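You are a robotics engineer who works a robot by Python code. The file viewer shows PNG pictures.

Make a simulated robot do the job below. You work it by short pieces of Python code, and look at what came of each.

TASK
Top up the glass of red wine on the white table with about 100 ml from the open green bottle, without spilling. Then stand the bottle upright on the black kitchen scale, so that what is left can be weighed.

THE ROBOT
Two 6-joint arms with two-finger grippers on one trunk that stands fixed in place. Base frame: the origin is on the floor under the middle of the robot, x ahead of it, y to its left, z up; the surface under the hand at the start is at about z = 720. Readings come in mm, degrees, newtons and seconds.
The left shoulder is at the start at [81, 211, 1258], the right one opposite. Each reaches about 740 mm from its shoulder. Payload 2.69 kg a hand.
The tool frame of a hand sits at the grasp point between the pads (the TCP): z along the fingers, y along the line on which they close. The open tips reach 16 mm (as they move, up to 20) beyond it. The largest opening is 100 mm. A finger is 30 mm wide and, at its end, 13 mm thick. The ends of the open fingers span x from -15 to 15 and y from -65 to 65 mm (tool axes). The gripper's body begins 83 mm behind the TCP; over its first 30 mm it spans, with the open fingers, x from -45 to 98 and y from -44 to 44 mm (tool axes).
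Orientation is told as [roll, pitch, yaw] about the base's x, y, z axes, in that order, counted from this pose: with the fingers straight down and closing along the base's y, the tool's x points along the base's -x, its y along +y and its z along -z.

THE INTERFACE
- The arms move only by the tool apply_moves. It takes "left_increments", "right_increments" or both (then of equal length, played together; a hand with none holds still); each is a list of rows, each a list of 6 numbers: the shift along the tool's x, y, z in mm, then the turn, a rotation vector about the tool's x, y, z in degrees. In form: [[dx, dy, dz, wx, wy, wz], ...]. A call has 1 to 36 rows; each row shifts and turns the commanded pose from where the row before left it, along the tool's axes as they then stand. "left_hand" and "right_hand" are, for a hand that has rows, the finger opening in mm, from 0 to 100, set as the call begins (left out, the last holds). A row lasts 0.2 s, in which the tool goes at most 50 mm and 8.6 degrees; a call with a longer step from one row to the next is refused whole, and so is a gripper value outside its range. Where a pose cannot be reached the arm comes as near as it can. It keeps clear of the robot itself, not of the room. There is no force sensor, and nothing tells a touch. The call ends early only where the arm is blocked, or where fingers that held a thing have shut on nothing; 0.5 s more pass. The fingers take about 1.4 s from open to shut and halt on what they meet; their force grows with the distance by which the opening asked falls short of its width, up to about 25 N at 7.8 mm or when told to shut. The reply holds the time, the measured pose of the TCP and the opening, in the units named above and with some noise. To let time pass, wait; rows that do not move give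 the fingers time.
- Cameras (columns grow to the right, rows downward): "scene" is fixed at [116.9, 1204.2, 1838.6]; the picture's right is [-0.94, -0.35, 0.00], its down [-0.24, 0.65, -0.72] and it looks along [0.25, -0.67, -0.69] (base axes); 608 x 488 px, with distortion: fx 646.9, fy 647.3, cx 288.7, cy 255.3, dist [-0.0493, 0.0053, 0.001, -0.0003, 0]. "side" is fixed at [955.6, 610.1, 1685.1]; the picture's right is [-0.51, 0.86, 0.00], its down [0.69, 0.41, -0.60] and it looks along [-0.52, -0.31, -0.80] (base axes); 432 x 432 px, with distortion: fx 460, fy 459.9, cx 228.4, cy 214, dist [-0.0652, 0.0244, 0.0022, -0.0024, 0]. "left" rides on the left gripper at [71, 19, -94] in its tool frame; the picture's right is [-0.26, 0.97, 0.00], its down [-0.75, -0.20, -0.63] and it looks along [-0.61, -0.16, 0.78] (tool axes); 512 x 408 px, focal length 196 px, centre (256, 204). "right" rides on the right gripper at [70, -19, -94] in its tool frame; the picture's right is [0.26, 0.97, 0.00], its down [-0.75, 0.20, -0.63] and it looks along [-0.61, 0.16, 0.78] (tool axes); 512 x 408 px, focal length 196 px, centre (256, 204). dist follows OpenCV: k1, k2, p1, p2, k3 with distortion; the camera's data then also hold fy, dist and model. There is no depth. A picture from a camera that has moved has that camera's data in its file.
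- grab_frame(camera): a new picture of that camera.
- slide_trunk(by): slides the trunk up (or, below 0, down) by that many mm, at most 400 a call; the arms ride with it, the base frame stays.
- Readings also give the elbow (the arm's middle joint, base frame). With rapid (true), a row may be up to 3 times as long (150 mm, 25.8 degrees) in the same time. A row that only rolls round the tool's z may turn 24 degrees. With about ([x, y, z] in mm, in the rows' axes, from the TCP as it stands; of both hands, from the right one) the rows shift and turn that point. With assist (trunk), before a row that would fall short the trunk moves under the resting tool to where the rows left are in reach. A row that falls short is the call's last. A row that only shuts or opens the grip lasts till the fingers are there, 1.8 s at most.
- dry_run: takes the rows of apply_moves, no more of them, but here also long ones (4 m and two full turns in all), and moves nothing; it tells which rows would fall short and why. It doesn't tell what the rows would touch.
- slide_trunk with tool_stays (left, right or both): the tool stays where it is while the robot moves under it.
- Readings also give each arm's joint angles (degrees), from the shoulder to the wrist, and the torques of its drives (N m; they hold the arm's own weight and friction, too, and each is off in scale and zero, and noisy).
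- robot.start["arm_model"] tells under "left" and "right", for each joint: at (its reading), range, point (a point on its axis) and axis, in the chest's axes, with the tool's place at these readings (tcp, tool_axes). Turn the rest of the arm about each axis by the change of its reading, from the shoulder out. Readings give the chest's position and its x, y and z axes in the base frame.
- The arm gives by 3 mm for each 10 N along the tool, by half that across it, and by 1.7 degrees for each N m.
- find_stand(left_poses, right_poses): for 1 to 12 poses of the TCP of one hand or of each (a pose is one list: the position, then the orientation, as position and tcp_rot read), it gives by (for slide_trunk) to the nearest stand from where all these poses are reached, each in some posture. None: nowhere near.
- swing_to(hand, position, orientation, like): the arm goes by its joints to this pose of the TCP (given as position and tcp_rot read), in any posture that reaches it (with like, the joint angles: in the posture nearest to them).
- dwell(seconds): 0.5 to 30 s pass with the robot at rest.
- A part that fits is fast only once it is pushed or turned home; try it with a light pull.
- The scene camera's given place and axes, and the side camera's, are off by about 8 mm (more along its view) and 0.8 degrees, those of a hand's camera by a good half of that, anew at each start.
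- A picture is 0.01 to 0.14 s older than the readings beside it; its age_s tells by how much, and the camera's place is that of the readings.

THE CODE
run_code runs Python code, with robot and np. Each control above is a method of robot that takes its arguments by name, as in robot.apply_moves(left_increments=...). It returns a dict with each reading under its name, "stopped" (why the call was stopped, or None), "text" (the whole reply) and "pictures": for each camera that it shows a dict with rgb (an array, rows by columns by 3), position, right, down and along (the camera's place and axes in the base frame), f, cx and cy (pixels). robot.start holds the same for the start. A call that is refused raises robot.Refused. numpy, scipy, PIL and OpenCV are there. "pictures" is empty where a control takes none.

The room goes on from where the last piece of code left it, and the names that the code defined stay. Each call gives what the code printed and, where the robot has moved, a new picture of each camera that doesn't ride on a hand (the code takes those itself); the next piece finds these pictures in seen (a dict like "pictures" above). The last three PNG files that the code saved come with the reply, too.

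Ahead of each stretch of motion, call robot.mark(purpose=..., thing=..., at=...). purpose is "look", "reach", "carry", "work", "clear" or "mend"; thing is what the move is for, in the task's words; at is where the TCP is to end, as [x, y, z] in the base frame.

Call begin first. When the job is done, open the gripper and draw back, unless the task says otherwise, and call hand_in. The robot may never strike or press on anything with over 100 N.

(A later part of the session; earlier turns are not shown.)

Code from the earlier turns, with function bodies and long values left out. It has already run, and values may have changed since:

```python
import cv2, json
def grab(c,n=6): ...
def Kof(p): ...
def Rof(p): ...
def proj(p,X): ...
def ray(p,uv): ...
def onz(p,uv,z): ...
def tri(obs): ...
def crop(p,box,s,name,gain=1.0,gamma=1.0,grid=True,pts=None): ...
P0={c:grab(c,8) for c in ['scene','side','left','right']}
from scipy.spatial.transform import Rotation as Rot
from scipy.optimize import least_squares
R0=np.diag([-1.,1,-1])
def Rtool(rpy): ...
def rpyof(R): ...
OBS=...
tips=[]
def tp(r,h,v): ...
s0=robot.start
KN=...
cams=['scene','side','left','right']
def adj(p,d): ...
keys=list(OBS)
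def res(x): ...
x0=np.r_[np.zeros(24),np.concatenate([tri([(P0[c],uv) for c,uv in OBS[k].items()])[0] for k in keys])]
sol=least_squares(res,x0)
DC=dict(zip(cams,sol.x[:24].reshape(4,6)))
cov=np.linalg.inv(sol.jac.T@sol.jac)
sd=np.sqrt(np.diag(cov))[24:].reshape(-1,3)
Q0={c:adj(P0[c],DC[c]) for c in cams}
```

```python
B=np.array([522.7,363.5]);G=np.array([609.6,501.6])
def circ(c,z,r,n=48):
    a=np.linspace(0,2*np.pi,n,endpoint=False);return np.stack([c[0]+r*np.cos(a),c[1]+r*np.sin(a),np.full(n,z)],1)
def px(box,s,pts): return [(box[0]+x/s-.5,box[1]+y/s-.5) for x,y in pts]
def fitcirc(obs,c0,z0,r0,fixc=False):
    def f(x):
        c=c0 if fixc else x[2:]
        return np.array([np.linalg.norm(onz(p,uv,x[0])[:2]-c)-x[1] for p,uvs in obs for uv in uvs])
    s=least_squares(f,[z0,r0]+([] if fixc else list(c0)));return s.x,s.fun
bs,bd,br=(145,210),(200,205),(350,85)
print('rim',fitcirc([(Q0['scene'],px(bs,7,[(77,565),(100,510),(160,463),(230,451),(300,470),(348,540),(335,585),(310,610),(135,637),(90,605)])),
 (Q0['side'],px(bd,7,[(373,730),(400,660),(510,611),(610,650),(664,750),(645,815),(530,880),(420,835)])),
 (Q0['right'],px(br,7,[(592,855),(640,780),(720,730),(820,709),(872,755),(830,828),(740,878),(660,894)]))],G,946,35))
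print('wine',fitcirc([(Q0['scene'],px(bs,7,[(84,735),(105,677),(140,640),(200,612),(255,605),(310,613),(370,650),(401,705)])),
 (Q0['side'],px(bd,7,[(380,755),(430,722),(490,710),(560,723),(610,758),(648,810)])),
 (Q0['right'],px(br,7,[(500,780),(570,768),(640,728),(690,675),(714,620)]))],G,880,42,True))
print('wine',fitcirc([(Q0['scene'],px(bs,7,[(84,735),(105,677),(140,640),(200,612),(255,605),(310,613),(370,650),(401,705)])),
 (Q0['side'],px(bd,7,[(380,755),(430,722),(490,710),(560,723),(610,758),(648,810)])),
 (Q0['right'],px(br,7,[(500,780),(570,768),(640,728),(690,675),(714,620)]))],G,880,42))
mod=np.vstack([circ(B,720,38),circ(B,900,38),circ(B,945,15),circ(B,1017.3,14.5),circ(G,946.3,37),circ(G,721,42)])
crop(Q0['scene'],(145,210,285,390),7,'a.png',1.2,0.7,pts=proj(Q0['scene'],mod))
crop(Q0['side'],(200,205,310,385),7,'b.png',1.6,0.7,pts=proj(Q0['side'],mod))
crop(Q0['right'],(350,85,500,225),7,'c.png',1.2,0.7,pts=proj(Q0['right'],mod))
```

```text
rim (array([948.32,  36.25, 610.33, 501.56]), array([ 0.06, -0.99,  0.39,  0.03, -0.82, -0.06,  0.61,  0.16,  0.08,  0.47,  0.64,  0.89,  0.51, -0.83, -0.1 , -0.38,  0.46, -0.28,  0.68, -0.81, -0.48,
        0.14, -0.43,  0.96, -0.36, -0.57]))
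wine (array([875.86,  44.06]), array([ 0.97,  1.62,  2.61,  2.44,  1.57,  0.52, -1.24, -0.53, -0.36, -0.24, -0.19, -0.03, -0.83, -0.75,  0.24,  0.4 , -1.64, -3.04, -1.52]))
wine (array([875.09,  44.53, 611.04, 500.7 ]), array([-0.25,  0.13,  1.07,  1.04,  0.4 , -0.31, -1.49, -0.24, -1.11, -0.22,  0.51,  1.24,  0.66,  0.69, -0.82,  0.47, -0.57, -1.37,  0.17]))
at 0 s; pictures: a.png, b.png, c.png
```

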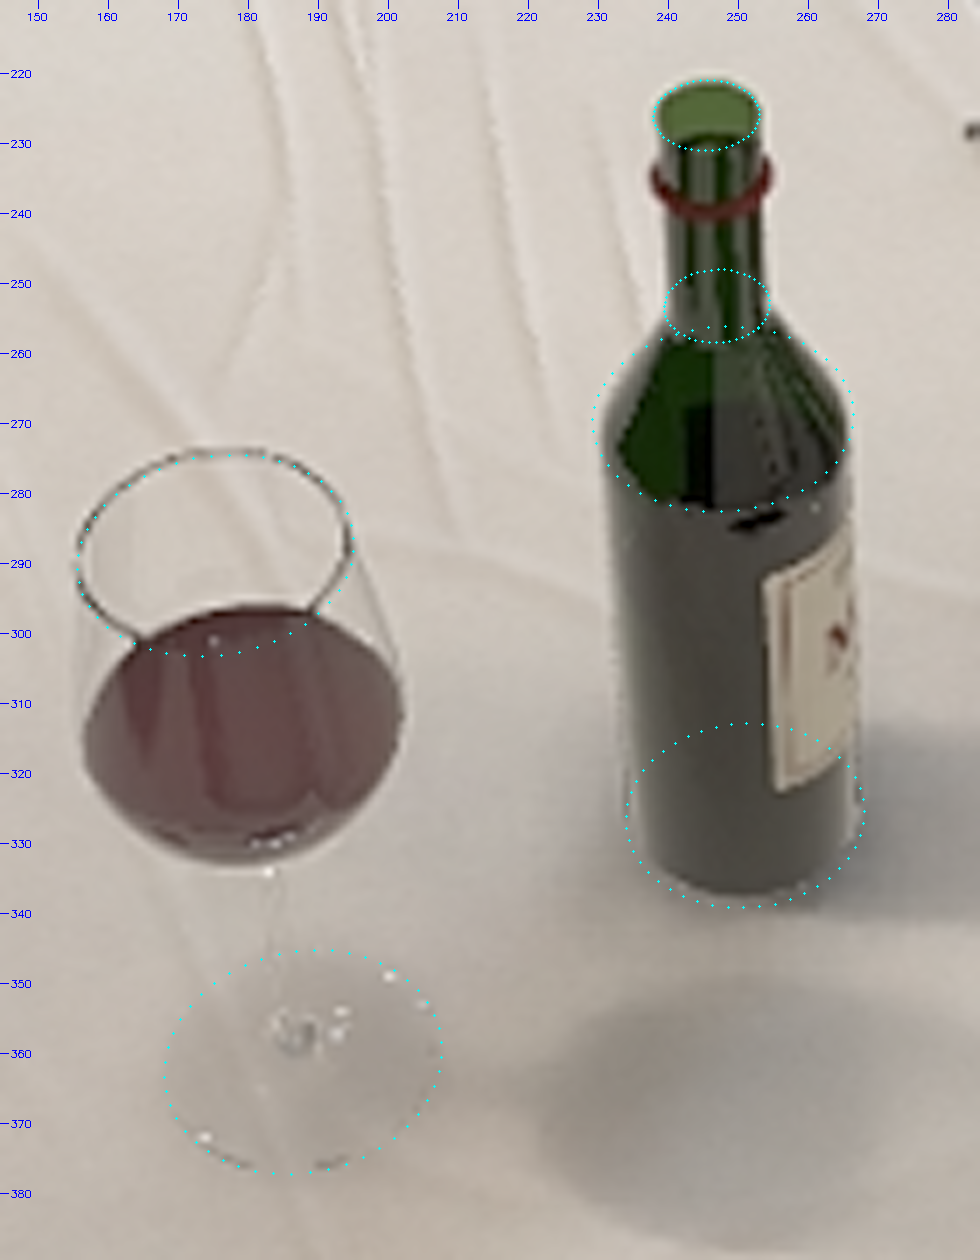

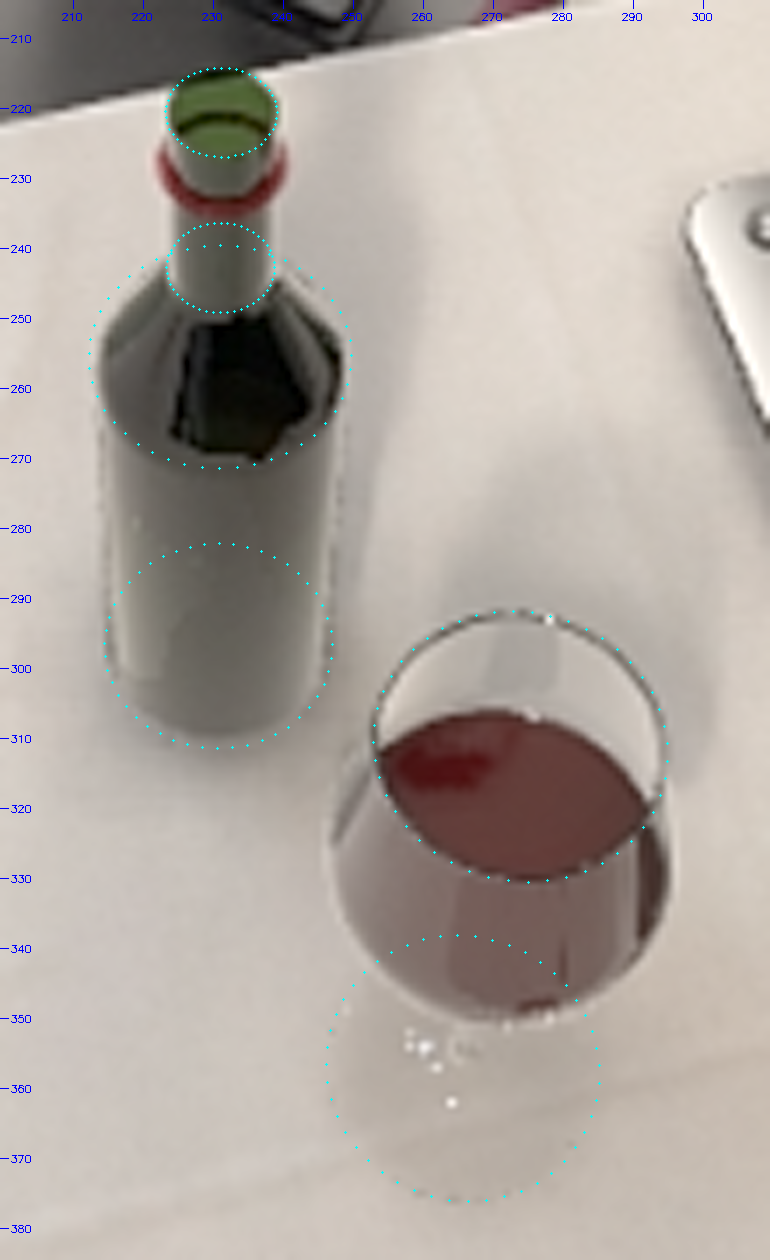

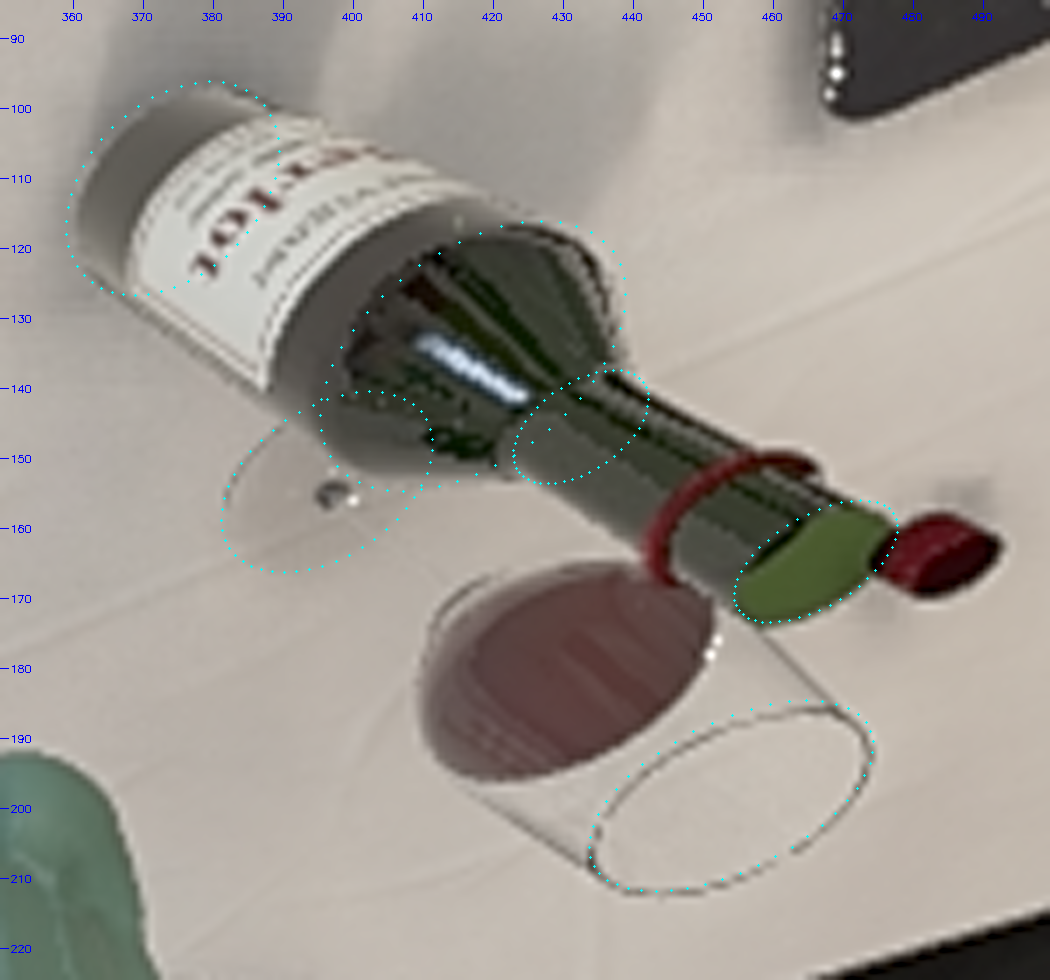

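```python
AM=robot.start['arm_model']['left']
at=np.array(AM['at']);rng=np.array(AM['range']);pts_=np.array(AM['point']);axs=np.array(AM['axis'])
def fk(q,chest=np.array([0,0,1254.7]),full=False):
    R=np.eye(3);t=np.zeros(3);J=[]
    for i in range(7):
        J.append(R@pts_[i]+t+chest)
        if i==2: continue
        Ri=Rot.from_rotvec(axs[i]/np.linalg.norm(axs[i])*np.radians(q[i]-at[i])).as_matrix()
        t=t+R@(pts_[i]-Ri@pts_[i]);R=R@Ri
    p=R@np.array(AM['tcp'])+t+chest;Rt=R@np.array(AM['tool_axes']).T
    return (p,Rt,np.array(J)) if full else (p,Rt)
idx=[0,1,3,4,5,6]
def ik(p,R,q0,chest=np.array([0,0,1254.7])):
    def f(x):
        q=np.zeros(7);q[idx]=x;pp,RR=fk(q,chest)
        return np.r_[pp-p,3*Rot.from_matrix(RR@R.T).as_rotvec(degrees=True)]
    s=least_squares(f,np.clip(np.array(q0)[idx],rng[idx,0]+.01,rng[idx,1]-.01),bounds=(rng[idx,0],rng[idx,1]))
    q=np.zeros(7);q[idx]=s.x;return q,np.linalg.norm(s.fun)
def Rz(a):return Rot.from_euler('z',a,degrees=True).as_matrix()
def Rx(a):return Rot.from_euler('x',a,degrees=True).as_matrix()
def Rside(yaw,down,flip=False):
    R=Rtool([0,-(90-down),yaw]);return R@Rz(180) if flip else R
# scale outline
sc=[onz(Q0['scene'],uv,738.5)[:2] for uv in px((110,360),4,[(551,210),(575,181),(740,117),(900,56),(940,64),(1010,178),(1078,285),(1062,323),(890,397),(715,470),(668,461),(610,340)])]
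sd_=[onz(Q0['side'],uv,738.5)[:2] for uv in px((280,175),5,[(88,312),(115,280),(230,254),(355,231),(395,250),(475,400),(557,565),(535,597),(400,632),(268,663),(227,643),(155,470)])]
for s in (sc,sd_):print(cv2.minAreaRect(np.array(s,np.float32)))
q0=np.array(s0['left_joint angles'])
def track(poses,q,chest,n=8):
    out=[]
    for (pa,Ra),(pb,Rb) in zip(poses[:-1],poses[1:]):
        w=Rot.from_matrix(Rb@Ra.T).as_rotvec();em=0
        for s in np.linspace(0,1,n+1)[1:]:
            q,e=ik(pa+(pb-pa)*s,Rot.from_rotvec(w*s).as_matrix()@Ra,q,chest);em=max(em,e)
        out.append((q,em))
    return out
for dz in (0,-120):
  for yaw,yp in ((0,0),(15,10),(-15,-15)):
    ch=np.array([0,0,1254.7+dz]);dn=15
    Rg=Rside(yaw,dn);pg=np.r_[B,828];a=Rz(yaw)@[1,0,0]
    Rp=Rz(yp)@Rx(-85)@Rside(0,dn);pp=np.r_[G,965]-Rz(yp)@[0,200,0]
    poses=[(np.array(s0['left_position'])+[0,0,dz],Rtool(s0['left_tcp_rot'])),(pg-90*a+[0,0,20],Rg),(pg,Rg),(pg+[0,0,80],Rg),(pp,Rp),(np.array([480,370,950.]),Rside(15,dn)),(np.array([315,560,847.]),Rside(50,dn)),(np.array([315,560,870.])-Rz(50)@[90,0,0],Rside(50,dn))]
    print(dz,yaw)
    for q,e in track(poses,q0,ch): print('  ',q,round(e,1),fk(q,ch,True)[2][3])
```

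```text
((309.4825439453125, 556.7057495117188), (215.6684112548828, 168.7804718017578), 45.375553131103516)
((310.7311096191406, 554.628662109375), (220.5147705078125, 167.64898681640625), 44.9334831237793)
0 0
   [-15.95  16.43   0.    97.05  38.75  -7.07 -22.66] 13.0 [ 12.11 292.18 982.98]
   [  1.83  17.     0.    77.28  51.35  -5.57 -34.75] 0.0 [107.18 295.86 980.77]
   [ -1.69  17.77   0.    93.1   16.28 -16.35   1.56] 0.0 [ 88.36 300.06 980.28]
   [ 13.26  22.67   0.    85.75  74.87 -16.12  33.93] 0.0 [ 166.69  318.65 1003.26]
   [ -7.93  11.31   0.   103.91 -24.33 -26.02  37.  ] 0.0 [ 55.06 268.77 971.94]
   [-21.06  29.96   0.    71.01 -81.57 -35.03 132.44] 0.0 [ -12.05  352.73 1015.29]
   [-34.77  20.83   0.    91.   -82.52 -39.24 122.78] 0.0 [ -82.05  302.86 1023.18]
0 15
   [-66.   147.     0.   120.7  -29.18 -39.56 172.  ] 183.3 [ 231.9   405.04 1378.42]
   [-66.   147.     0.   113.16 -31.2  -37.02 172.  ] 218.8 [ 231.9   405.04 1378.42]
   [-66.   147.     0.   113.67 -32.67 -44.74 172.  ] 210.7 [ 231.9   405.04 1378.42]
   [-60.31 147.     0.   113.82 108.23  53.99  95.25] 248.8 [ 226.93  400.34 1393.58]
   [-66.   147.     0.   126.34 133.49  59.88  -2.52] 211.5 [ 231.9   405.04 1378.42]
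   [-22.75  38.57   0.    96.99 133.71  45.74 -81.75] 147.7 [ -15.66  387.94 1041.09]
   [-36.38  30.97   0.   117.02 128.89  51.66 -87.22] 0.0 [ -84.92  347.71 1048.12]
0 -15
   [-11.93  39.25   0.    86.89 123.99 -20.01 -89.11] 17.4 [  37.77  393.89 1032.55]
   [  5.65  30.83   0.    68.52 113.96 -23.81 -88.29] 0.0 [ 126.64  358.25 1011.85]
   [ -0.99  31.38   0.    93.86  68.16 -21.78 -38.23] 0.0 [  92.26  361.97 1008.89]
   [  8.62  36.86   0.    84.55 117.72 -31.09   4.87] 0.0 [ 140.53  382.41 1031.8 ]
   [ -7.93  11.31   0.   103.91 -24.33 -26.02  37.  ] 0.0 [ 55.06 268.77 971.94]
   [-21.06  29.96   0.    71.01 -81.57 -35.03 132.44] 0.0 [ -12.05  352.73 1015.29]
   [-34.77  20.83   0.    91.   -82.52 -39.24 122.78] 0.0 [ -82.05  302.86 1023.18]
-120 0
   [-19.31  22.74   0.   119.51   9.45 -24.45  13.57] 21.4 [ -5.09 320.89 877.26]
   [ -2.14  20.09   0.   101.29  12.5  -23.78   8.02] 0.0 [ 85.94 311.1  863.93]
   [ -0.45  27.13   0.   115.25  10.77 -38.72  17.91] 0.0 [ 95.04 343.28 878.66]
   [ 15.54  25.4    0.   103.3   36.32 -28.21  78.04] 0.0 [177.71 329.99 892.68]
   [ -1.28  19.8    0.   128.38 -10.2  -56.91  28.87] 0.0 [ 90.53 309.66 863.7 ]
   [-29.76  39.63   0.   104.49 -46.82 -48.45  99.85] 0.0 [-47.62 388.45 936.12]
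   [-41.12  27.44   0.   122.78 -53.52 -51.63  90.95] 0.0 [-108.05  327.94  933.41]
-120 15
   [-66.   147.     0.   125.29 -29.92 -56.73 172.  ] 92.6 [ 231.9   405.04 1258.42]
   [-66.   147.     0.   114.06 -33.33 -49.36 172.  ] 127.0 [ 231.9   405.04 1258.42]
   [-63.44 147.     0.   115.53 -32.49 -56.45 172.  ] 120.1 [ 229.86  402.91 1265.3 ]
   [ 22.04  17.35   0.    93.11  12.13 -25.41  91.48] 182.5 [210.43 288.18 891.6 ]
   [ -1.28  19.8    0.   128.38 -10.2  -56.91  28.87] 0.0 [ 90.53 309.66 863.7 ]
   [-29.76  39.63   0.   104.49 -46.82 -48.45  99.85] 0.0 [-47.62 388.45 936.12]
   [-41.12  27.44   0.   122.78 -53.52 -51.63  90.95] 0.0 [-108.05  327.94  933.41]
-120 -15
   [-20.54  45.04   0.   115.51  55.68 -14.15 -13.33] 29.6 [ -0.26 413.31 938.97]
   [ -2.06  33.47   0.   101.42  56.01 -24.36 -22.82] 0.0 [ 86.75 370.93 894.15]
   [ -1.99  41.25   0.   113.21  43.05 -30.41   0.09] 0.0 [ 87.58 401.94 917.85]
   [  7.44  44.55   0.   108.82  81.77 -25.34  53.73] 0.0 [132.68 412.09 935.49]
   [ -1.28  19.8    0.   128.38 -10.2  -56.91  28.87] 0.0 [ 90.53 309.66 863.7 ]
   [-29.76  39.63   0.   104.49 -46.82 -48.45  99.85] 0.0 [-47.62 388.45 936.12]
   [-41.12  27.44   0.   122.78 -53.52 -51.63  90.95] 0.0 [-108.05  327.94  933.41]
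at 0 s; pictures: none, as the robot has not moved
```

```python
A0={c:adj(grab(c,20),DC[c]) for c in ['scene','side','right']}
def enh(p,box,s,name,lo,hi,pts=None):
    q=dict(p);q['rgb']=np.clip((p['rgb']-lo)/(hi-lo),0,1)*255;crop(q,box,s,name,pts=pts)
enh(A0['scene'],(148,268,212,340),14,'a.png',90,175)
enh(A0['side'],(240,286,304,358),14,'b.png',60,130)
enh(A0['right'],(402,155,482,220),14,'c.png',90,175)
print([onz(Q0['side'],uv,0) for uv in [(327,82),(385,183)]])
print([onz(Q0['scene'],uv,720) for uv in [(113,158),(142,155),(300,230),(428,417)]])
```

```text
[array([-1325.55,   -41.9 ,     0.  ]), array([-718.17,  522.64,    0.  ])]
[array([1156.42,  -78.29,  720.  ]), array([1083.69, -122.24,  720.  ]), array([530.89,  22.53, 720.  ]), array([102.04, 453.09, 720.  ])]
at 0 s; pictures: a.png, b.png, c.png
```

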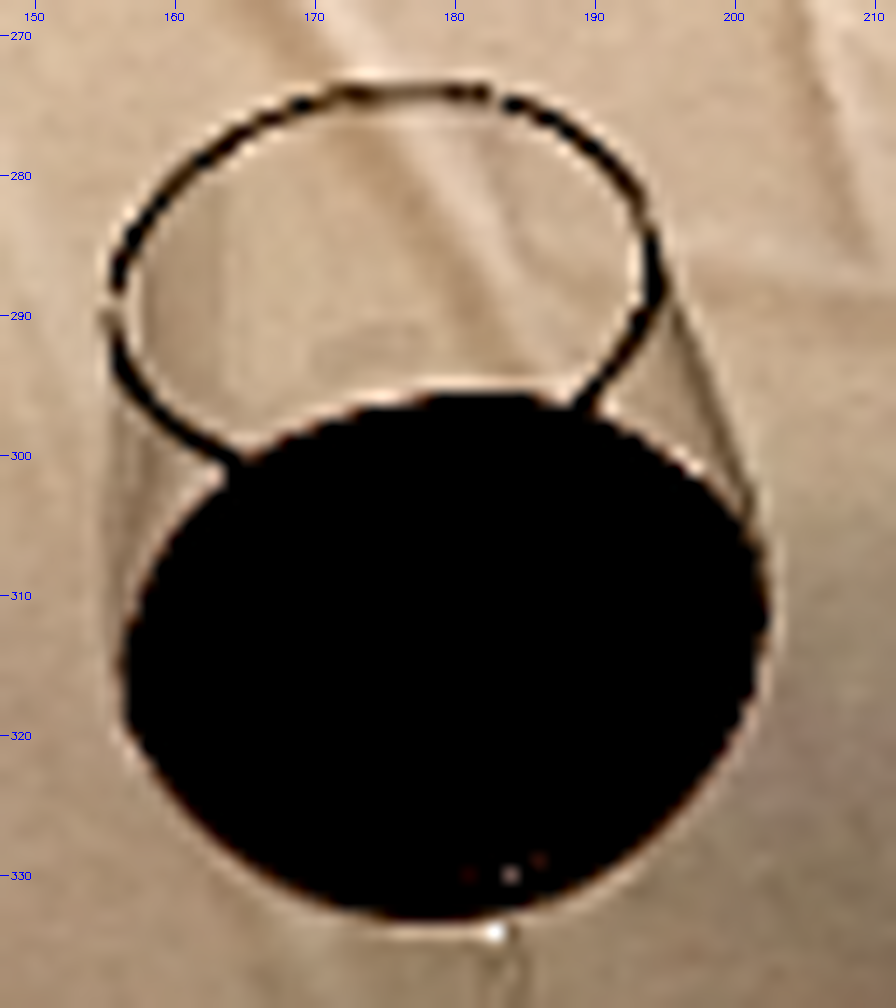

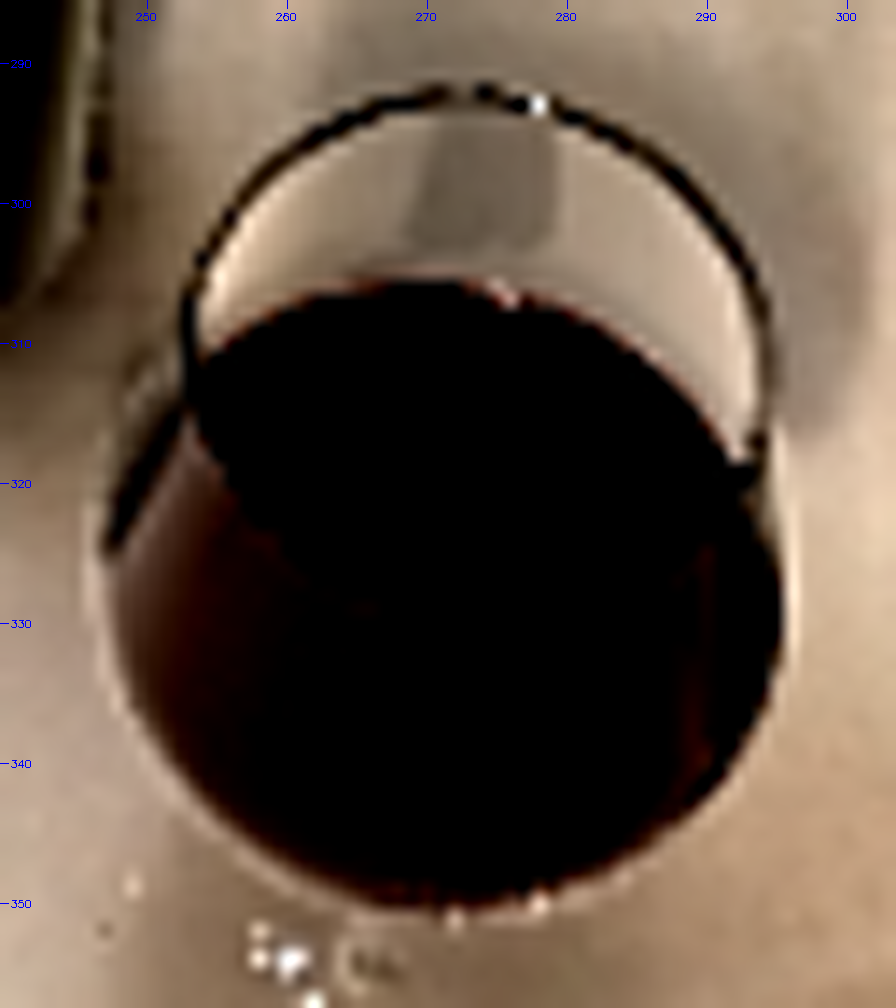

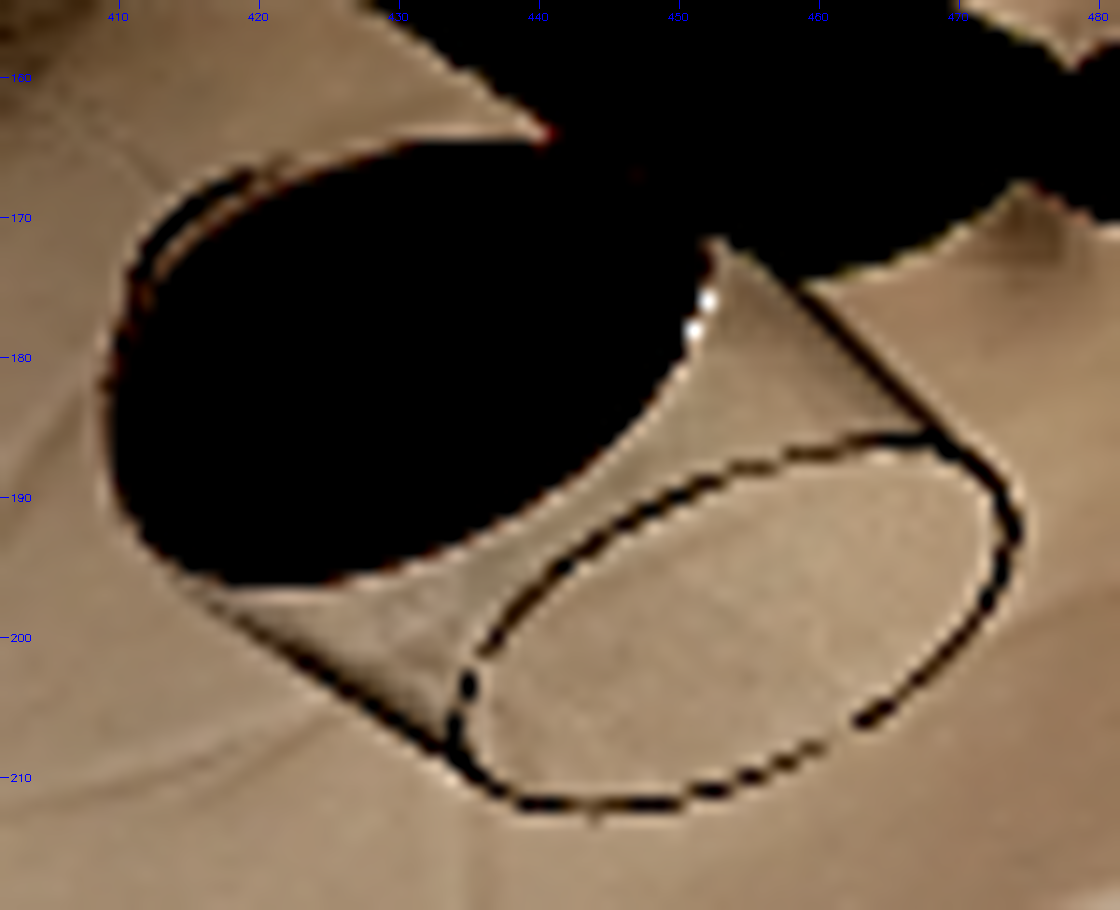

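```python
from scipy.ndimage import map_coordinates
import time
G=np.array([610.2,501.5]);ZR=947.5
def samp(im,uv): return map_coordinates(im,[uv[...,1],uv[...,0]],order=1,mode='nearest')
# local image offsets from the rim (dark line)
from scipy.optimize import minimize
OFF={}
for c in A0:
    p=A0[c];g=p['rgb'].mean(2)
    v=G-p['position'][:2];a0=np.arctan2(v[1],v[0]);a=a0+np.radians(np.linspace(-1,1,120)*{'scene':125,'side':105,'right':180}[c])
    def ring(r): return proj(p,np.stack([G[0]+r*np.cos(a),G[1]+r*np.sin(a),np.full(len(a),ZR)],1))
    def cost(x):
        uv=ring(x[2])+x[:2];return map_coordinates(g,[uv[:,1],uv[:,0]],order=3).mean()
    s=minimize(cost,[0,0,36.3],method='Nelder-Mead',options=dict(initial_simplex=np.array([0,0,36.3])+np.vstack([np.zeros(3),.4*np.eye(3)])));OFF[c]=s.x[:2];print(c,s.x)
def loc(p,c):
    q=dict(p);q['cx']=p['cx']+OFF[c][0];q['cy']=p['cy']+OFF[c][1];return q
L0={c:loc(A0[c],c) for c in A0}
def sil(p,uv,k=-0.135):
    d=ray(p,uv);t=np.linspace(300,1500,12001);X=p['position']+t[:,None]*d
    rho=np.linalg.norm(X[:,:2]-G,axis=1);i=np.argmin(rho-k*X[:,2]);return round(X[i,2],1),round(rho[i],1)
print([sil(L0['scene'],uv) for uv in px((148,268),14,[(680,320),(715,400),(745,480),(765,560),(106,420),(103,500),(106,600)])])
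print([sil(L0['right'],uv) for uv in px((402,155),14,[(420,735),(340,683),(260,633),(200,598),(900,397),(820,312),(760,262)])])
def edges(p,z,r,angs,w=3.0):
    g=np.asarray(p['rgb'],float)[...,1];v=G-p['position'][:2];a=np.arctan2(v[1],v[0])+np.radians(angs)
    def ring(a): return proj(p,np.stack([G[0]+r*np.cos(a),G[1]+r*np.sin(a),np.full(len(a),z)],1))
    uv=ring(a);t=ring(a+.01)-uv;n=np.stack([t[:,1],-t[:,0]],1);n/=np.linalg.norm(n,axis=1)[:,None]
    c=proj(p,np.r_[G,z]);n*=np.sign(((uv-c)*n).sum(1))[:,None]
    s=np.linspace(-w,w,61);out=[]
    for u,nn in zip(uv,n):
        pr=samp(g,u+s[:,None]*nn);lo,hi=pr[:10].mean(),pr[-10:].mean()
        f=np.clip((pr-lo)/(hi-lo),0,1);out.append(u+nn*(w-f.mean()*2*w))
    return np.array(out)
AN={'scene':np.r_[-90:-55:4,-35:15:4,32:70:4,84:95:4]*-1,'side':np.r_[-35:45:4,85:95:4,-95:-85:4]*-1,'right':np.r_[-55:56:4]}
E={c:edges(L0[c],875.5,44.2,AN[c]) for c in L0}
print(fitcirc([(L0[c],E[c]) for c in L0],G,875,44,True))
for c in L0: print(c,fitcirc([(L0[c],E[c])],G,875,44,True)[0])
crop(L0['scene'],(148,268,212,340),12,'a.png',1.3,.7,pts=E['scene'])
crop(L0['side'],(240,286,304,358),12,'b.png',1.6,.7,pts=E['side'])
crop(L0['right'],(402,155,482,220),12,'c.png',1.3,.7,pts=E['right'])
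```

```text
scene [-0.1  -0.24 36.01]
side [-0.05  0.48 36.45]
right [-0.14  0.49 35.92]
[(np.float64(926.4), np.float64(38.8)), (np.float64(909.0), np.float64(42.1)), (np.float64(891.4), np.float64(44.7)), (np.float64(874.0), np.float64(46.0)), (np.float64(926.7), np.float64(40.0)), (np.float64(910.8), np.float64(42.6)), (np.float64(890.5), np.float64(45.0))]
[(np.float64(932.5), np.float64(37.2)), (np.float64(916.1), np.float64(39.6)), (np.float64(899.1), np.float64(42.4)), (np.float64(886.0), np.float64(44.8)), (np.float64(929.2), np.float64(38.0)), (np.float64(909.3), np.float64(41.5)), (np.float64(895.6), np.float64(42.8))]
(array([874.28,  45.39]), array([-1.03, -0.77, -0.53, -0.41, -0.58, -0.87, -0.96, -0.95, -1.  ,  1.86,  1.85,  0.91,  0.93,  0.75,  0.83,  0.91,  0.76,  0.97,  0.66,  0.95,  0.96,
        0.73,  2.81, -0.24, -0.67, -0.78, -1.45, -1.69, -1.87, -1.85, -1.36, -0.59, -0.35, -0.81, -1.08,  0.81,  0.82,  0.87,  0.86,  0.74,  1.14,  1.08,
        1.08,  0.36, -0.62, -0.43,  0.82,  0.94,  0.95,  1.04,  0.82,  0.86,  0.93,  0.86,  0.92,  0.67,  0.46,  0.01, -0.4 ,  0.52,  0.92, -1.79, -1.21,
       -0.74, -0.77, -0.79, -1.  , -0.85, -0.69, -0.67,  0.04, -0.42, -0.39,  0.47,  0.06, -0.11,  0.34,  0.3 , -0.14,  0.24,  0.3 ,  0.34,  0.07, -0.1 ,
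       -0.2 , -0.07, -2.19, -1.63, -1.49]))
scene [876.76  43.83]
side [875.15  45.72]
right [877.58  41.19]
at 0 s; pictures: a.png, b.png, c.png
```

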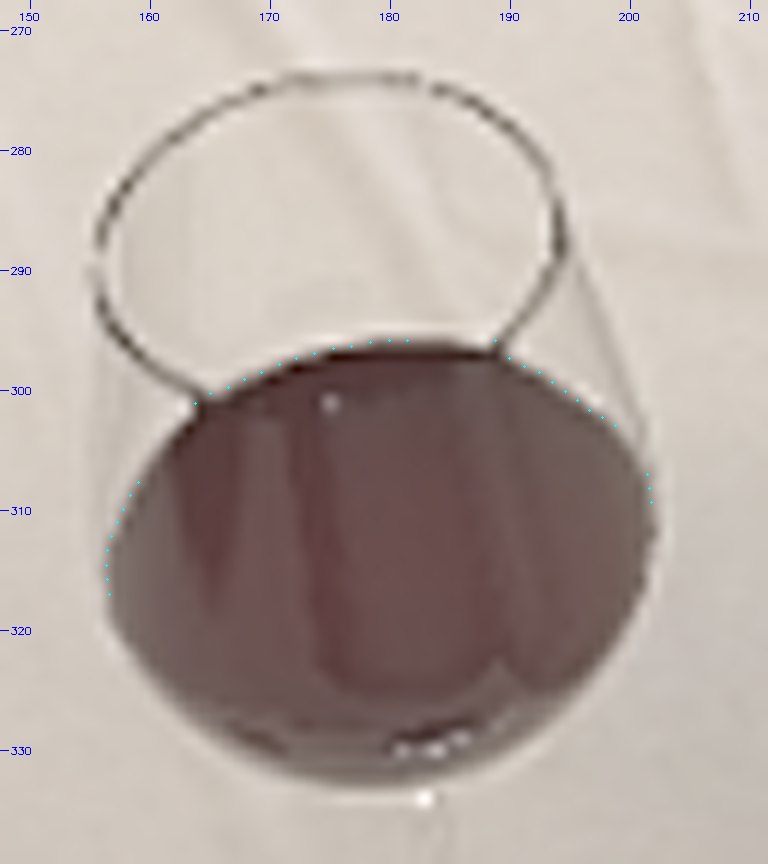

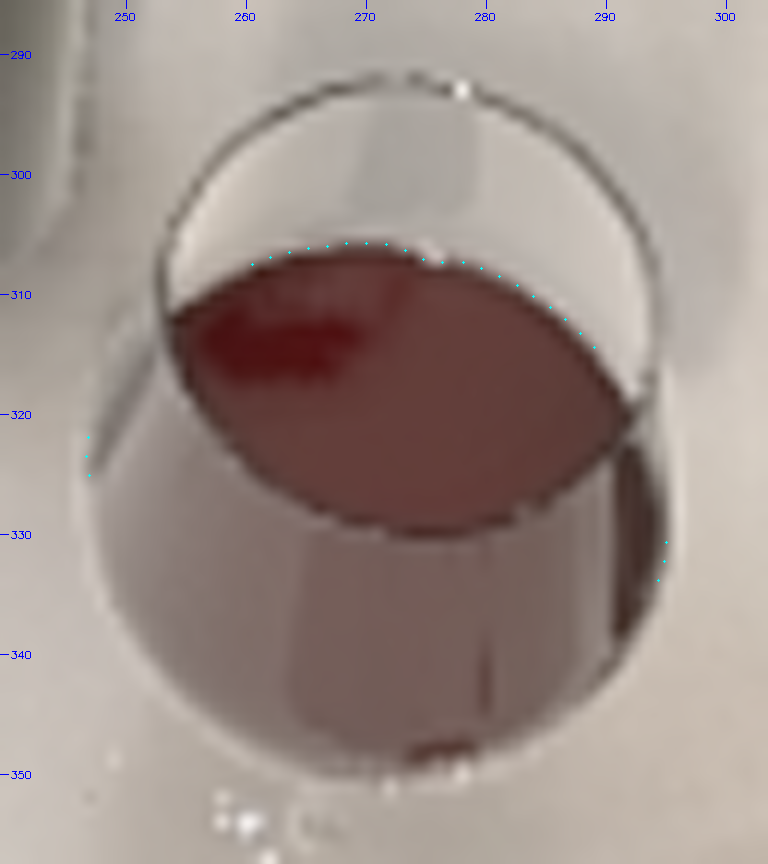

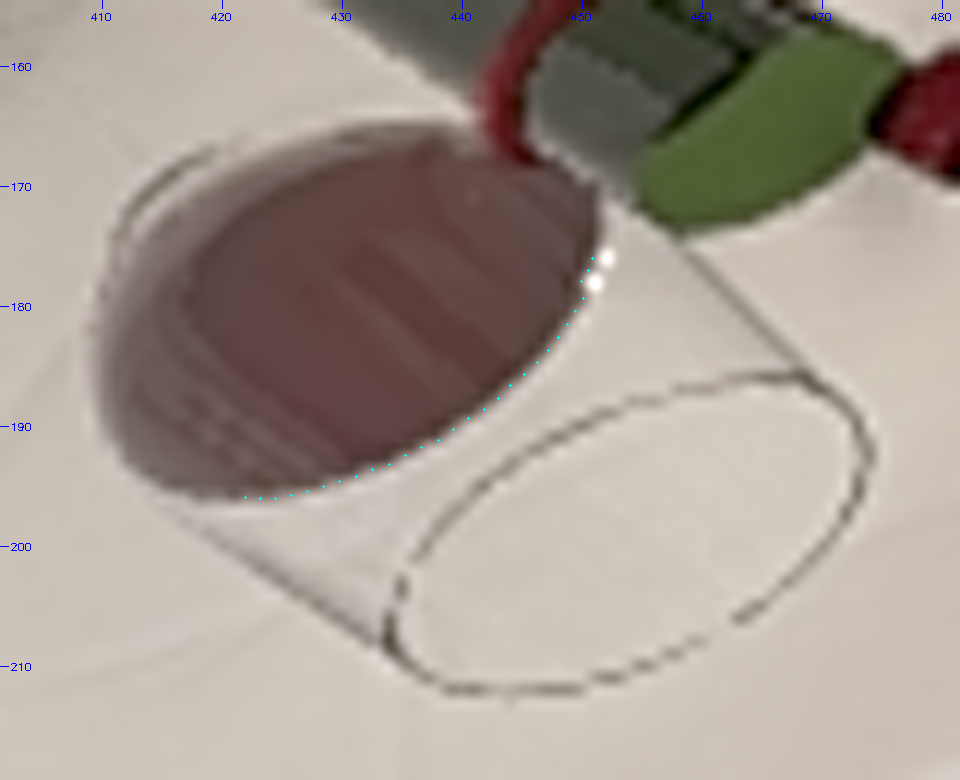

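```python
zz=np.array([855,865,875,885,893,910,927,947.5]);rr=np.array([42.5,44,44.5,43.9,43.0,40.7,38.0,35.2])
def rin(z): return np.interp(z,zz,rr)
zg=np.arange(860,925,.25);Vg=np.cumsum(np.pi*rin(zg)**2*.25)/1000
def vol(z): return np.interp(z,zg,Vg)
GA={'scene':np.arange(-24,33,4.),'side':np.arange(-52,36,4.)};GUV={}
for c in GA:
    p=L0[c];v=G-p['position'][:2];a=np.arctan2(v[1],v[0])+np.radians(GA[c])
    GUV[c]=np.array([proj(p,np.stack([G[0]+rin(zg)*np.cos(b),G[1]+rin(zg)*np.sin(b),zg],1)) for b in a])
def levels(c,rgb):
    S=samp(np.asarray(rgb[...,1],float),GUV[c]);out=[]
    for pr in S:
        hi=np.percentile(pr[120:],75);th=0.58*hi
        ab=np.nonzero(pr[20:]>th)[0]
        if len(ab)==0 or ab[0]==0 or hi<65: out.append(np.nan);continue
        i=ab[0]+20;out.append(zg[i-1]+.25*(th-pr[i-1])/(pr[i]-pr[i-1]))
    return np.array(out)
Z0={c:levels(c,A0[c]['rgb']) for c in GA};print(Z0)
def gauge(c,rgb):
    d=vol(levels(c,rgb))-vol(Z0[c]);return np.nanmedian(d),d
for i in range(4):
    t=time.time();r=robot.grab_frame(camera='scene');print(gauge('scene',r['pictures']['scene']['rgb'])[0],gauge('side',robot.grab_frame(camera='side')['pictures']['side']['rgb'])[0],time.time()-t,r.get('time'))
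print(r['text'])
dn=20;ch=np.array([0,0,1254.7-120])
Rg=Rside(0,dn);pg=np.r_[B+[1,0],827.]
qg,e=ik(pg,Rg,[-2,20,0,101,12,-24,8],ch);print(qg,e)
qpre,e=ik(pg+[-85,0,35],Rg,qg,ch);print(qpre,e)
for s in np.linspace(0,1,11):
    q=q0+(qpre-q0)*s;p,R,J=fk(q,ch,True);print(p,rpyof(R),R[:,2],J[3],J[5])
```

```text
{'scene': array([876.33, 876.92, 876.41, 876.23, 876.58, 875.97, 875.96, 876.46, 876.08, 876.42, 876.17, 876.2 , 876.39, 876.35, 877.74]), 'side': array([879.5 , 878.76, 879.43, 879.42, 879.26, 879.04, 878.82, 878.76, 878.91, 878.36, 878.82, 877.21, 873.85, 875.83, 876.92, 878.79, 878.67, 878.92, 877.76,
       878.2 , 878.93, 878.89])}
-0.00336812366550987 0.242813702503355 1.0717747211456299 None
-0.09249384361281443 0.16247886486285523 0.601468563079834 None
0.0685533055420251 0.06184544525115143 0.6501929759979248 None
-0.1025682179339924 0.04851301258296559 0.607598066329956 None
taken
[ -0.92  21.24   0.   103.51  13.4  -32.05   8.66] 1.2894684798138375e-11
[-16.95  26.27   0.   124.1   10.44 -35.83  16.84] 2.4275395769996143e-12
[ 333.45  369.09 1081.01] [ 0.01 -0.05  0.03] [ 0.  0. -1.] [ 137.04  489.5  1190.58] [ 333.24  368.95 1286.01]
[ 373.15  358.38 1048.5 ] [-5.33 -6.75 -1.09] [ 0.12 -0.1  -0.99] [ 149.12  491.11 1154.53] [ 349.52  377.75 1251.21]
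[ 407.89  348.62 1017.74] [-10.08 -13.91  -1.08] [ 0.23 -0.18 -0.96] [ 154.71  489.27 1116.24] [ 360.06  385.28 1213.68]
[436.95 341.08 989.24] [-14.2  -21.35   0.01] [ 0.35 -0.25 -0.9 ] [ 153.71  483.75 1077.07] [ 364.57  391.25 1174.36]
[459.61 336.73 963.23] [-17.64 -28.92   2.06] [ 0.47 -0.29 -0.83] [ 146.28  474.39 1038.4 ] [ 362.94  395.31 1134.25]
[475.2  336.03 939.73] [-20.28 -36.49   4.82] [ 0.58 -0.3  -0.75] [ 132.86  461.08 1001.57] [ 355.29  397.13 1094.37]
[483.17 338.85 918.75] [-21.88 -43.94   7.86] [ 0.69 -0.28 -0.67] [114.16 443.79 967.8 ] [ 341.96  396.38 1055.77]
[483.19 344.45 900.3 ] [-21.99 -51.22  10.51] [ 0.78 -0.24 -0.58] [ 91.13 422.61 938.18] [ 323.5   392.78 1019.42]
[475.3  351.55 884.53] [-19.73 -58.21  11.64] [ 0.85 -0.17 -0.5 ] [ 64.88 397.69 913.59] [300.69 386.14 986.23]
[460.08 358.5  871.68] [-13.43 -64.7    9.27] [ 0.91 -0.09 -0.42] [ 36.68 369.32 894.67] [274.52 376.33 956.95]
[438.7 363.5 862. ] [  0. -70.   0.] [ 0.94 -0.   -0.34] [  7.88 337.86 881.81] [246.08 363.39 932.16]
at 0 s; pictures: none, as the robot has not moved
```

```python
def ss(s): return s*s*(3-2*s)
def bez(P,s):
    P=[np.array(p,float) for p in P]
    while len(P)>1:P=[a+(b-a)*s for a,b in zip(P[:-1],P[1:])]
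    return P[0]
def slerp(Ra,Rb,s): return Rot.from_rotvec(Rot.from_matrix(Rb@Ra.T).as_rotvec()*s).as_matrix()@Ra
def rows_of(start,poses):
    p,R=start;rows=[]
    for pn,Rn in poses:
        rows.append([float(v) for v in np.r_[R.T@(pn-p),Rot.from_matrix(R.T@Rn).as_rotvec(degrees=True)]]);p,R=pn,Rn
    return rows
def chk(start,poses,q,chest,every=2):
    rw=np.array(rows_of(start,poses));print('max step',np.linalg.norm(rw[:,:3],axis=1).max(),np.linalg.norm(rw[:,3:],axis=1).max())
    for i,(p,R) in enumerate(poses):
        q,e=ik(p,R,q,chest)
        if i%every==every-1 or e>.1: print(i,p,q,round(e,2),fk(q,chest,True)[2][3])
    return q
def reach(p0,R0_,n=18):
    out=[]
    for s in np.linspace(0,1,n+1)[1:]:
        u=ss(s);out.append((bez([p0,[440,360,1010],[400,363.5,870],[452,363.5,845]],u),slerp(R0_,Rg,u)))
    return out
st=(np.array(s0['left_position'])+[0,0,-120],Rtool(s0['left_tcp_rot']))
q=chk(st,reach(*st),q0,ch,1)
```

```text
max step 24.579715035723503 5.801033987722049
0 [ 336.9   369.83 1078.89] [  34.62   95.04    0.    127.92  116.82 -110.18   51.92] 0.0 [ 137.64  489.73 1188.55]
1 [ 344.49  369.11 1073.28] [  33.54   94.16    0.    128.62  114.1  -108.63   51.75] 0.0 [ 139.09  490.25 1183.6 ]
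2 [ 355.33  368.07 1064.  ] [  31.38   93.23    0.    129.87  109.86 -105.66   51.38] 0.0 [ 139.34  491.12 1177.11]
3 [ 367.7   366.89 1051.06] [  27.76   92.66    0.    131.73  104.29 -100.91   50.98] 0.0 [ 136.64  492.43 1170.5 ]
4 [ 380.05  365.72 1034.59] [ 22.46  92.58   0.   134.16  97.37 -94.31  50.9 ] 0.0 [ 130.23  494.18 1164.49]
5 [ 391.19  364.69 1014.99] [ 15.57  92.39   0.   136.94  88.63 -86.63  51.65] 0.0 [ 121.16  496.2  1157.19]
6 [400.46 363.88 992.96] [  8.21  89.92   0.   139.61  77.32 -80.58  53.11] 0.0 [ 111.98  498.16 1139.23]
7 [407.72 363.32 969.48] [  2.45  82.04   0.   141.55  63.77 -79.64  52.84] 0.0 [ 103.38  496.49 1096.27]
8 [413.26 363.01 945.73] [ -1.57  69.96   0.   142.18  49.92 -81.31  48.26] 0.0 [  92.09  482.46 1035.68]
9 [417.69 362.91 922.91] [ -5.06  57.67   0.   141.21  37.49 -80.29  40.65] 0.0 [ 76.29 455.54 979.62]
10 [421.72 362.96 902.18] [ -8.4   47.45   0.   138.84  27.77 -75.02  32.89] 0.0 [ 58.03 424.28 939.24]
11 [425.96 363.09 884.42] [-11.25  39.65   0.   135.52  21.07 -67.    26.56] 0.0 [ 41.3  395.57 913.48]
12 [430.8  363.24 870.18] [-13.28  33.93   0.   131.73  16.83 -58.22  21.83] 0.0 [ 29.03 372.18 897.68]
13 [436.23 363.37 859.59] [-14.41  29.87   0.   127.91  14.29 -50.03  18.45] 0.0 [ 21.96 354.57 887.88]
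14 [441.86 363.45 852.37] [-14.81  27.09   0.   124.45  12.82 -43.18  16.12] 0.0 [ 19.2  342.18 881.63]
15 [446.97 363.49 847.97] [-14.76  25.3    0.   121.68  11.99 -38.05  14.59] 0.0 [ 19.11 334.11 877.66]
16 [450.63 363.5  845.7 ] [-14.56  24.29   0.   119.86  11.57 -34.85  13.73] 0.0 [ 19.97 329.55 875.39]
17 [452.  363.5 845. ] [-14.46  23.96   0.   119.21  11.44 -33.74  13.45] 0.0 [ 20.44 328.06 874.64]
at 0 s; pictures: none, as the robot has not moved
```

```python
def reach(p0,R0_,n=18):
    out=[]
    for s in np.linspace(0,1,n+1)[1:]:
        u=ss(s);out.append((bez([p0,[475,358,1005],[405,363.5,875],[452,363.5,845]],u),slerp(R0_,Rg,u)))
    return out
def pose(r): return np.array(r['left_position'],float),Rtool(r['left_tcp_rot'])
robot.mark(purpose='reach',thing='open green bottle',at=[523.7,363.5,827])
r=robot.slide_trunk(by=-120);print(r['text'])
CMD=pose(r);path=reach(*CMD)
d=robot.dry_run(left_increments=rows_of(CMD,path));print(d['text'])
```

```text
time: 2.0
left_position: [333.3, 370.1, 1081.0]
left_tcp_rot: [0.0, -0.2, 0.1]
left_width: 100.0
left_joint angles: [34.8, 95.8, 0.0, 127.9, 118.1, -110.3, 52.0]
left_joint torques: [5.71, 7.68, 0.27, -2.33, -0.86, 0.15, -0.04]
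left_elbow: [136.3, 487.6, 1192.2]
right_position: [532.5, 43.6, 1078.5]
right_tcp_rot: [0.0, -0.1, 0.1]
right_width: 100.3
right_joint angles: [101.8, 0.2, 0.0, 19.2, -158.2, 113.8, -153.2]
right_joint torques: [13.26, 7.56, 0.78, 5.38, 0.77, 0.1, 0.04]
right_elbow: [350.5, -101.7, 1211.4]
trunk travel left (down, up): [-693.0, 247.0]
chest position: [-1.6, -0.4, 1134.7]
chest axes: [[1.0, 0.0, 0.0003], [0.0, 1.0, -0.0002], [-0.0003, 0.0002, 1.0]]
every row is in reach
at 2 s; pictures: scene, side
```

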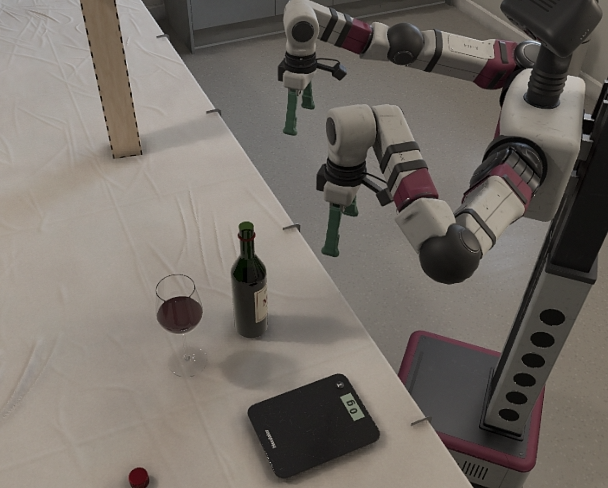

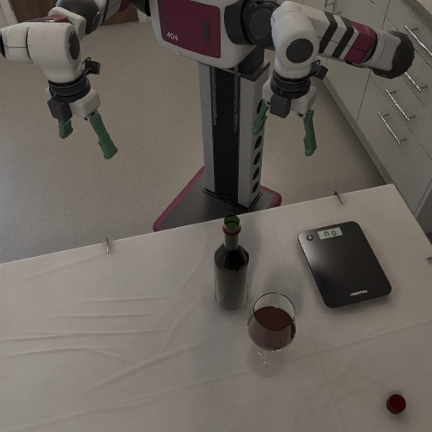

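```python
def go(path,**k):
    global CMD,r
    r=robot.apply_moves(left_increments=rows_of(CMD,path),**k);CMD=path[-1]
    return r
def err():
    p,R=pose(r);return p-CMD[0],Rot.from_matrix(R@CMD[1].T).as_rotvec(degrees=True)
go(path,left_hand=100);print(r['text'],r['stopped'],err(),list(r['pictures']))
H=adj(grab('left',3),DC['left'])
mod=np.vstack([circ(B,z,37) for z in (720,780,827,870,900)]+[circ(B,942,14),circ(B,1017.3,14.5),circ(G,ZR,36.2),circ(G,875.5,44.5)])
crop(H,(0,0,512,408),2,'a.png',1.3,.7,pts=proj(H,mod))
```

```text
time: 5.9
left_position: [452.2, 364.2, 844.1]
left_tcp_rot: [0.6, -69.7, -0.5]
left_width: 100.0
left_joint angles: [-14.5, 23.8, 0.0, 119.2, 11.4, -34.0, 13.1]
left_joint torques: [3.7, 4.09, 0.3, 4.11, -0.91, 1.05, -0.05]
left_elbow: [22.8, 326.6, 876.6]
right_position: [533.2, 43.7, 1077.7]
right_tcp_rot: [0.0, -0.1, 0.0]
right_width: 100.3
right_joint angles: [101.7, 0.2, 0.0, 19.3, -158.2, 113.7, -153.2]
right_joint torques: [14.0, 7.91, 0.68, 5.02, 0.83, 0.04, 0.0]
right_elbow: [351.6, -98.5, 1212.1]
left joints allow a turn about the tool's z of: [180.0, -150.0]
trunk travel left (down, up): [-693.0, 247.0]
chest position: [-1.1, -0.4, 1134.7]
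chest axes: [[1.0, 0.0, -0.0001], [0.0, 1.0, -0.0002], [0.0001, 0.0002, 1.0]] None (array([ 0.2,  0.7, -0.9]), array([0.21, 0.3 , 0.06])) []
at 6 s; pictures: scene, side, a.png
```

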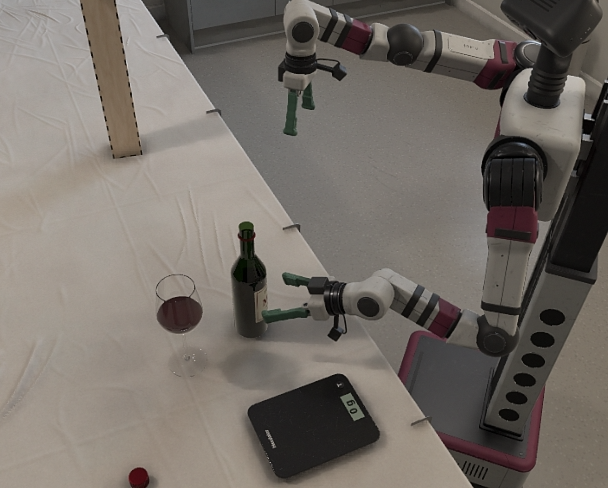

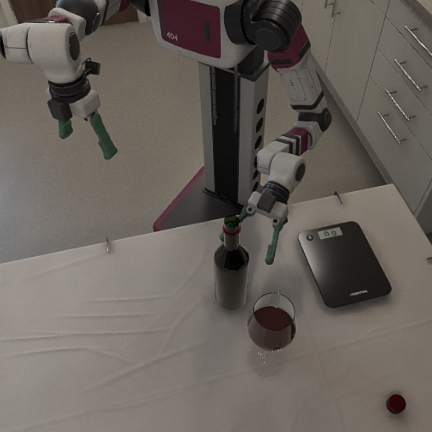

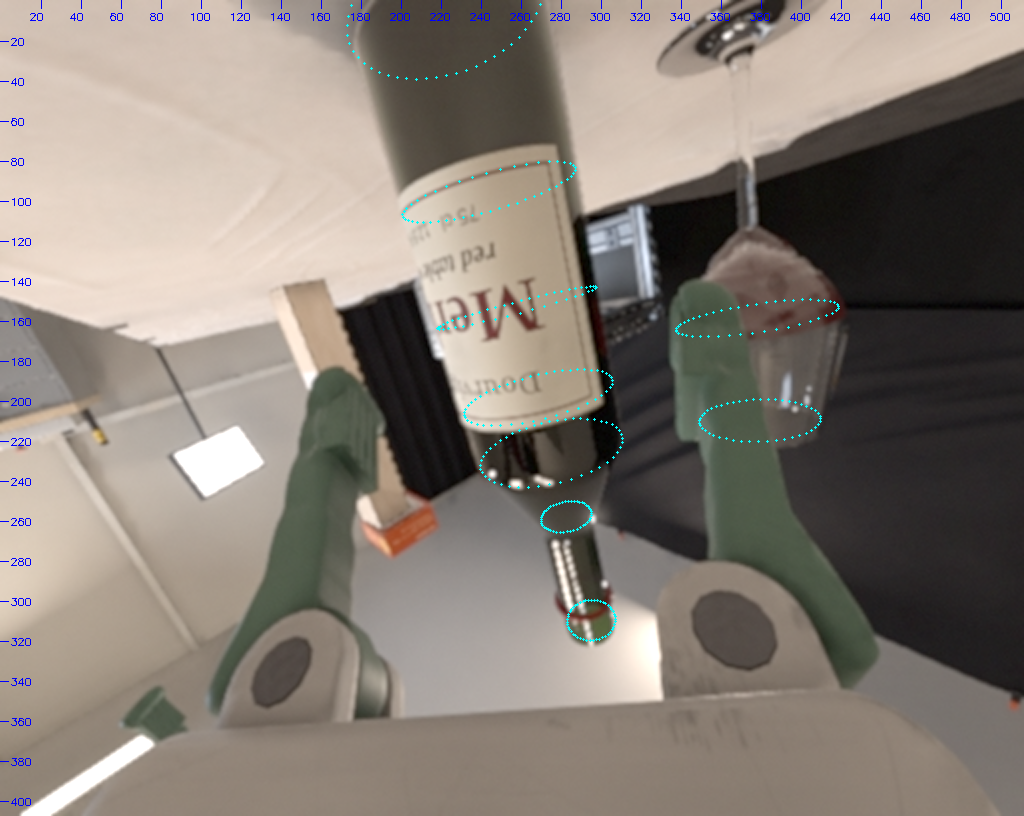

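```python
H=adj(grab('left',8),DC['left']);H1=H
mod=np.vstack([circ(G,z,rin(z)+1.2,32) for z in (875.5,893,910,927,947.5)])
crop(H,(330,100,440,230),7,'a.png',1.8,.7,pts=proj(H,mod))
crop(H,(195,130,325,330),5,'b.png',2.5,.6)
Hr=adj(grab('right',4),DC['right']);crop(Hr,(362,110,512,290),5,'c.png',1.5,.6,pts=proj(Hr,np.vstack([circ(G,ZR,36.2),circ(B,1017.3,14.5),circ(G,875.5,44.5)])))
print(gauge('scene',seen['scene']['rgb'])[0],gauge('side',seen['side']['rgb'])[0])
```

```text
0.018994300345525517 -0.1556671538158909
at 6 s; pictures: a.png, b.png, c.png
```

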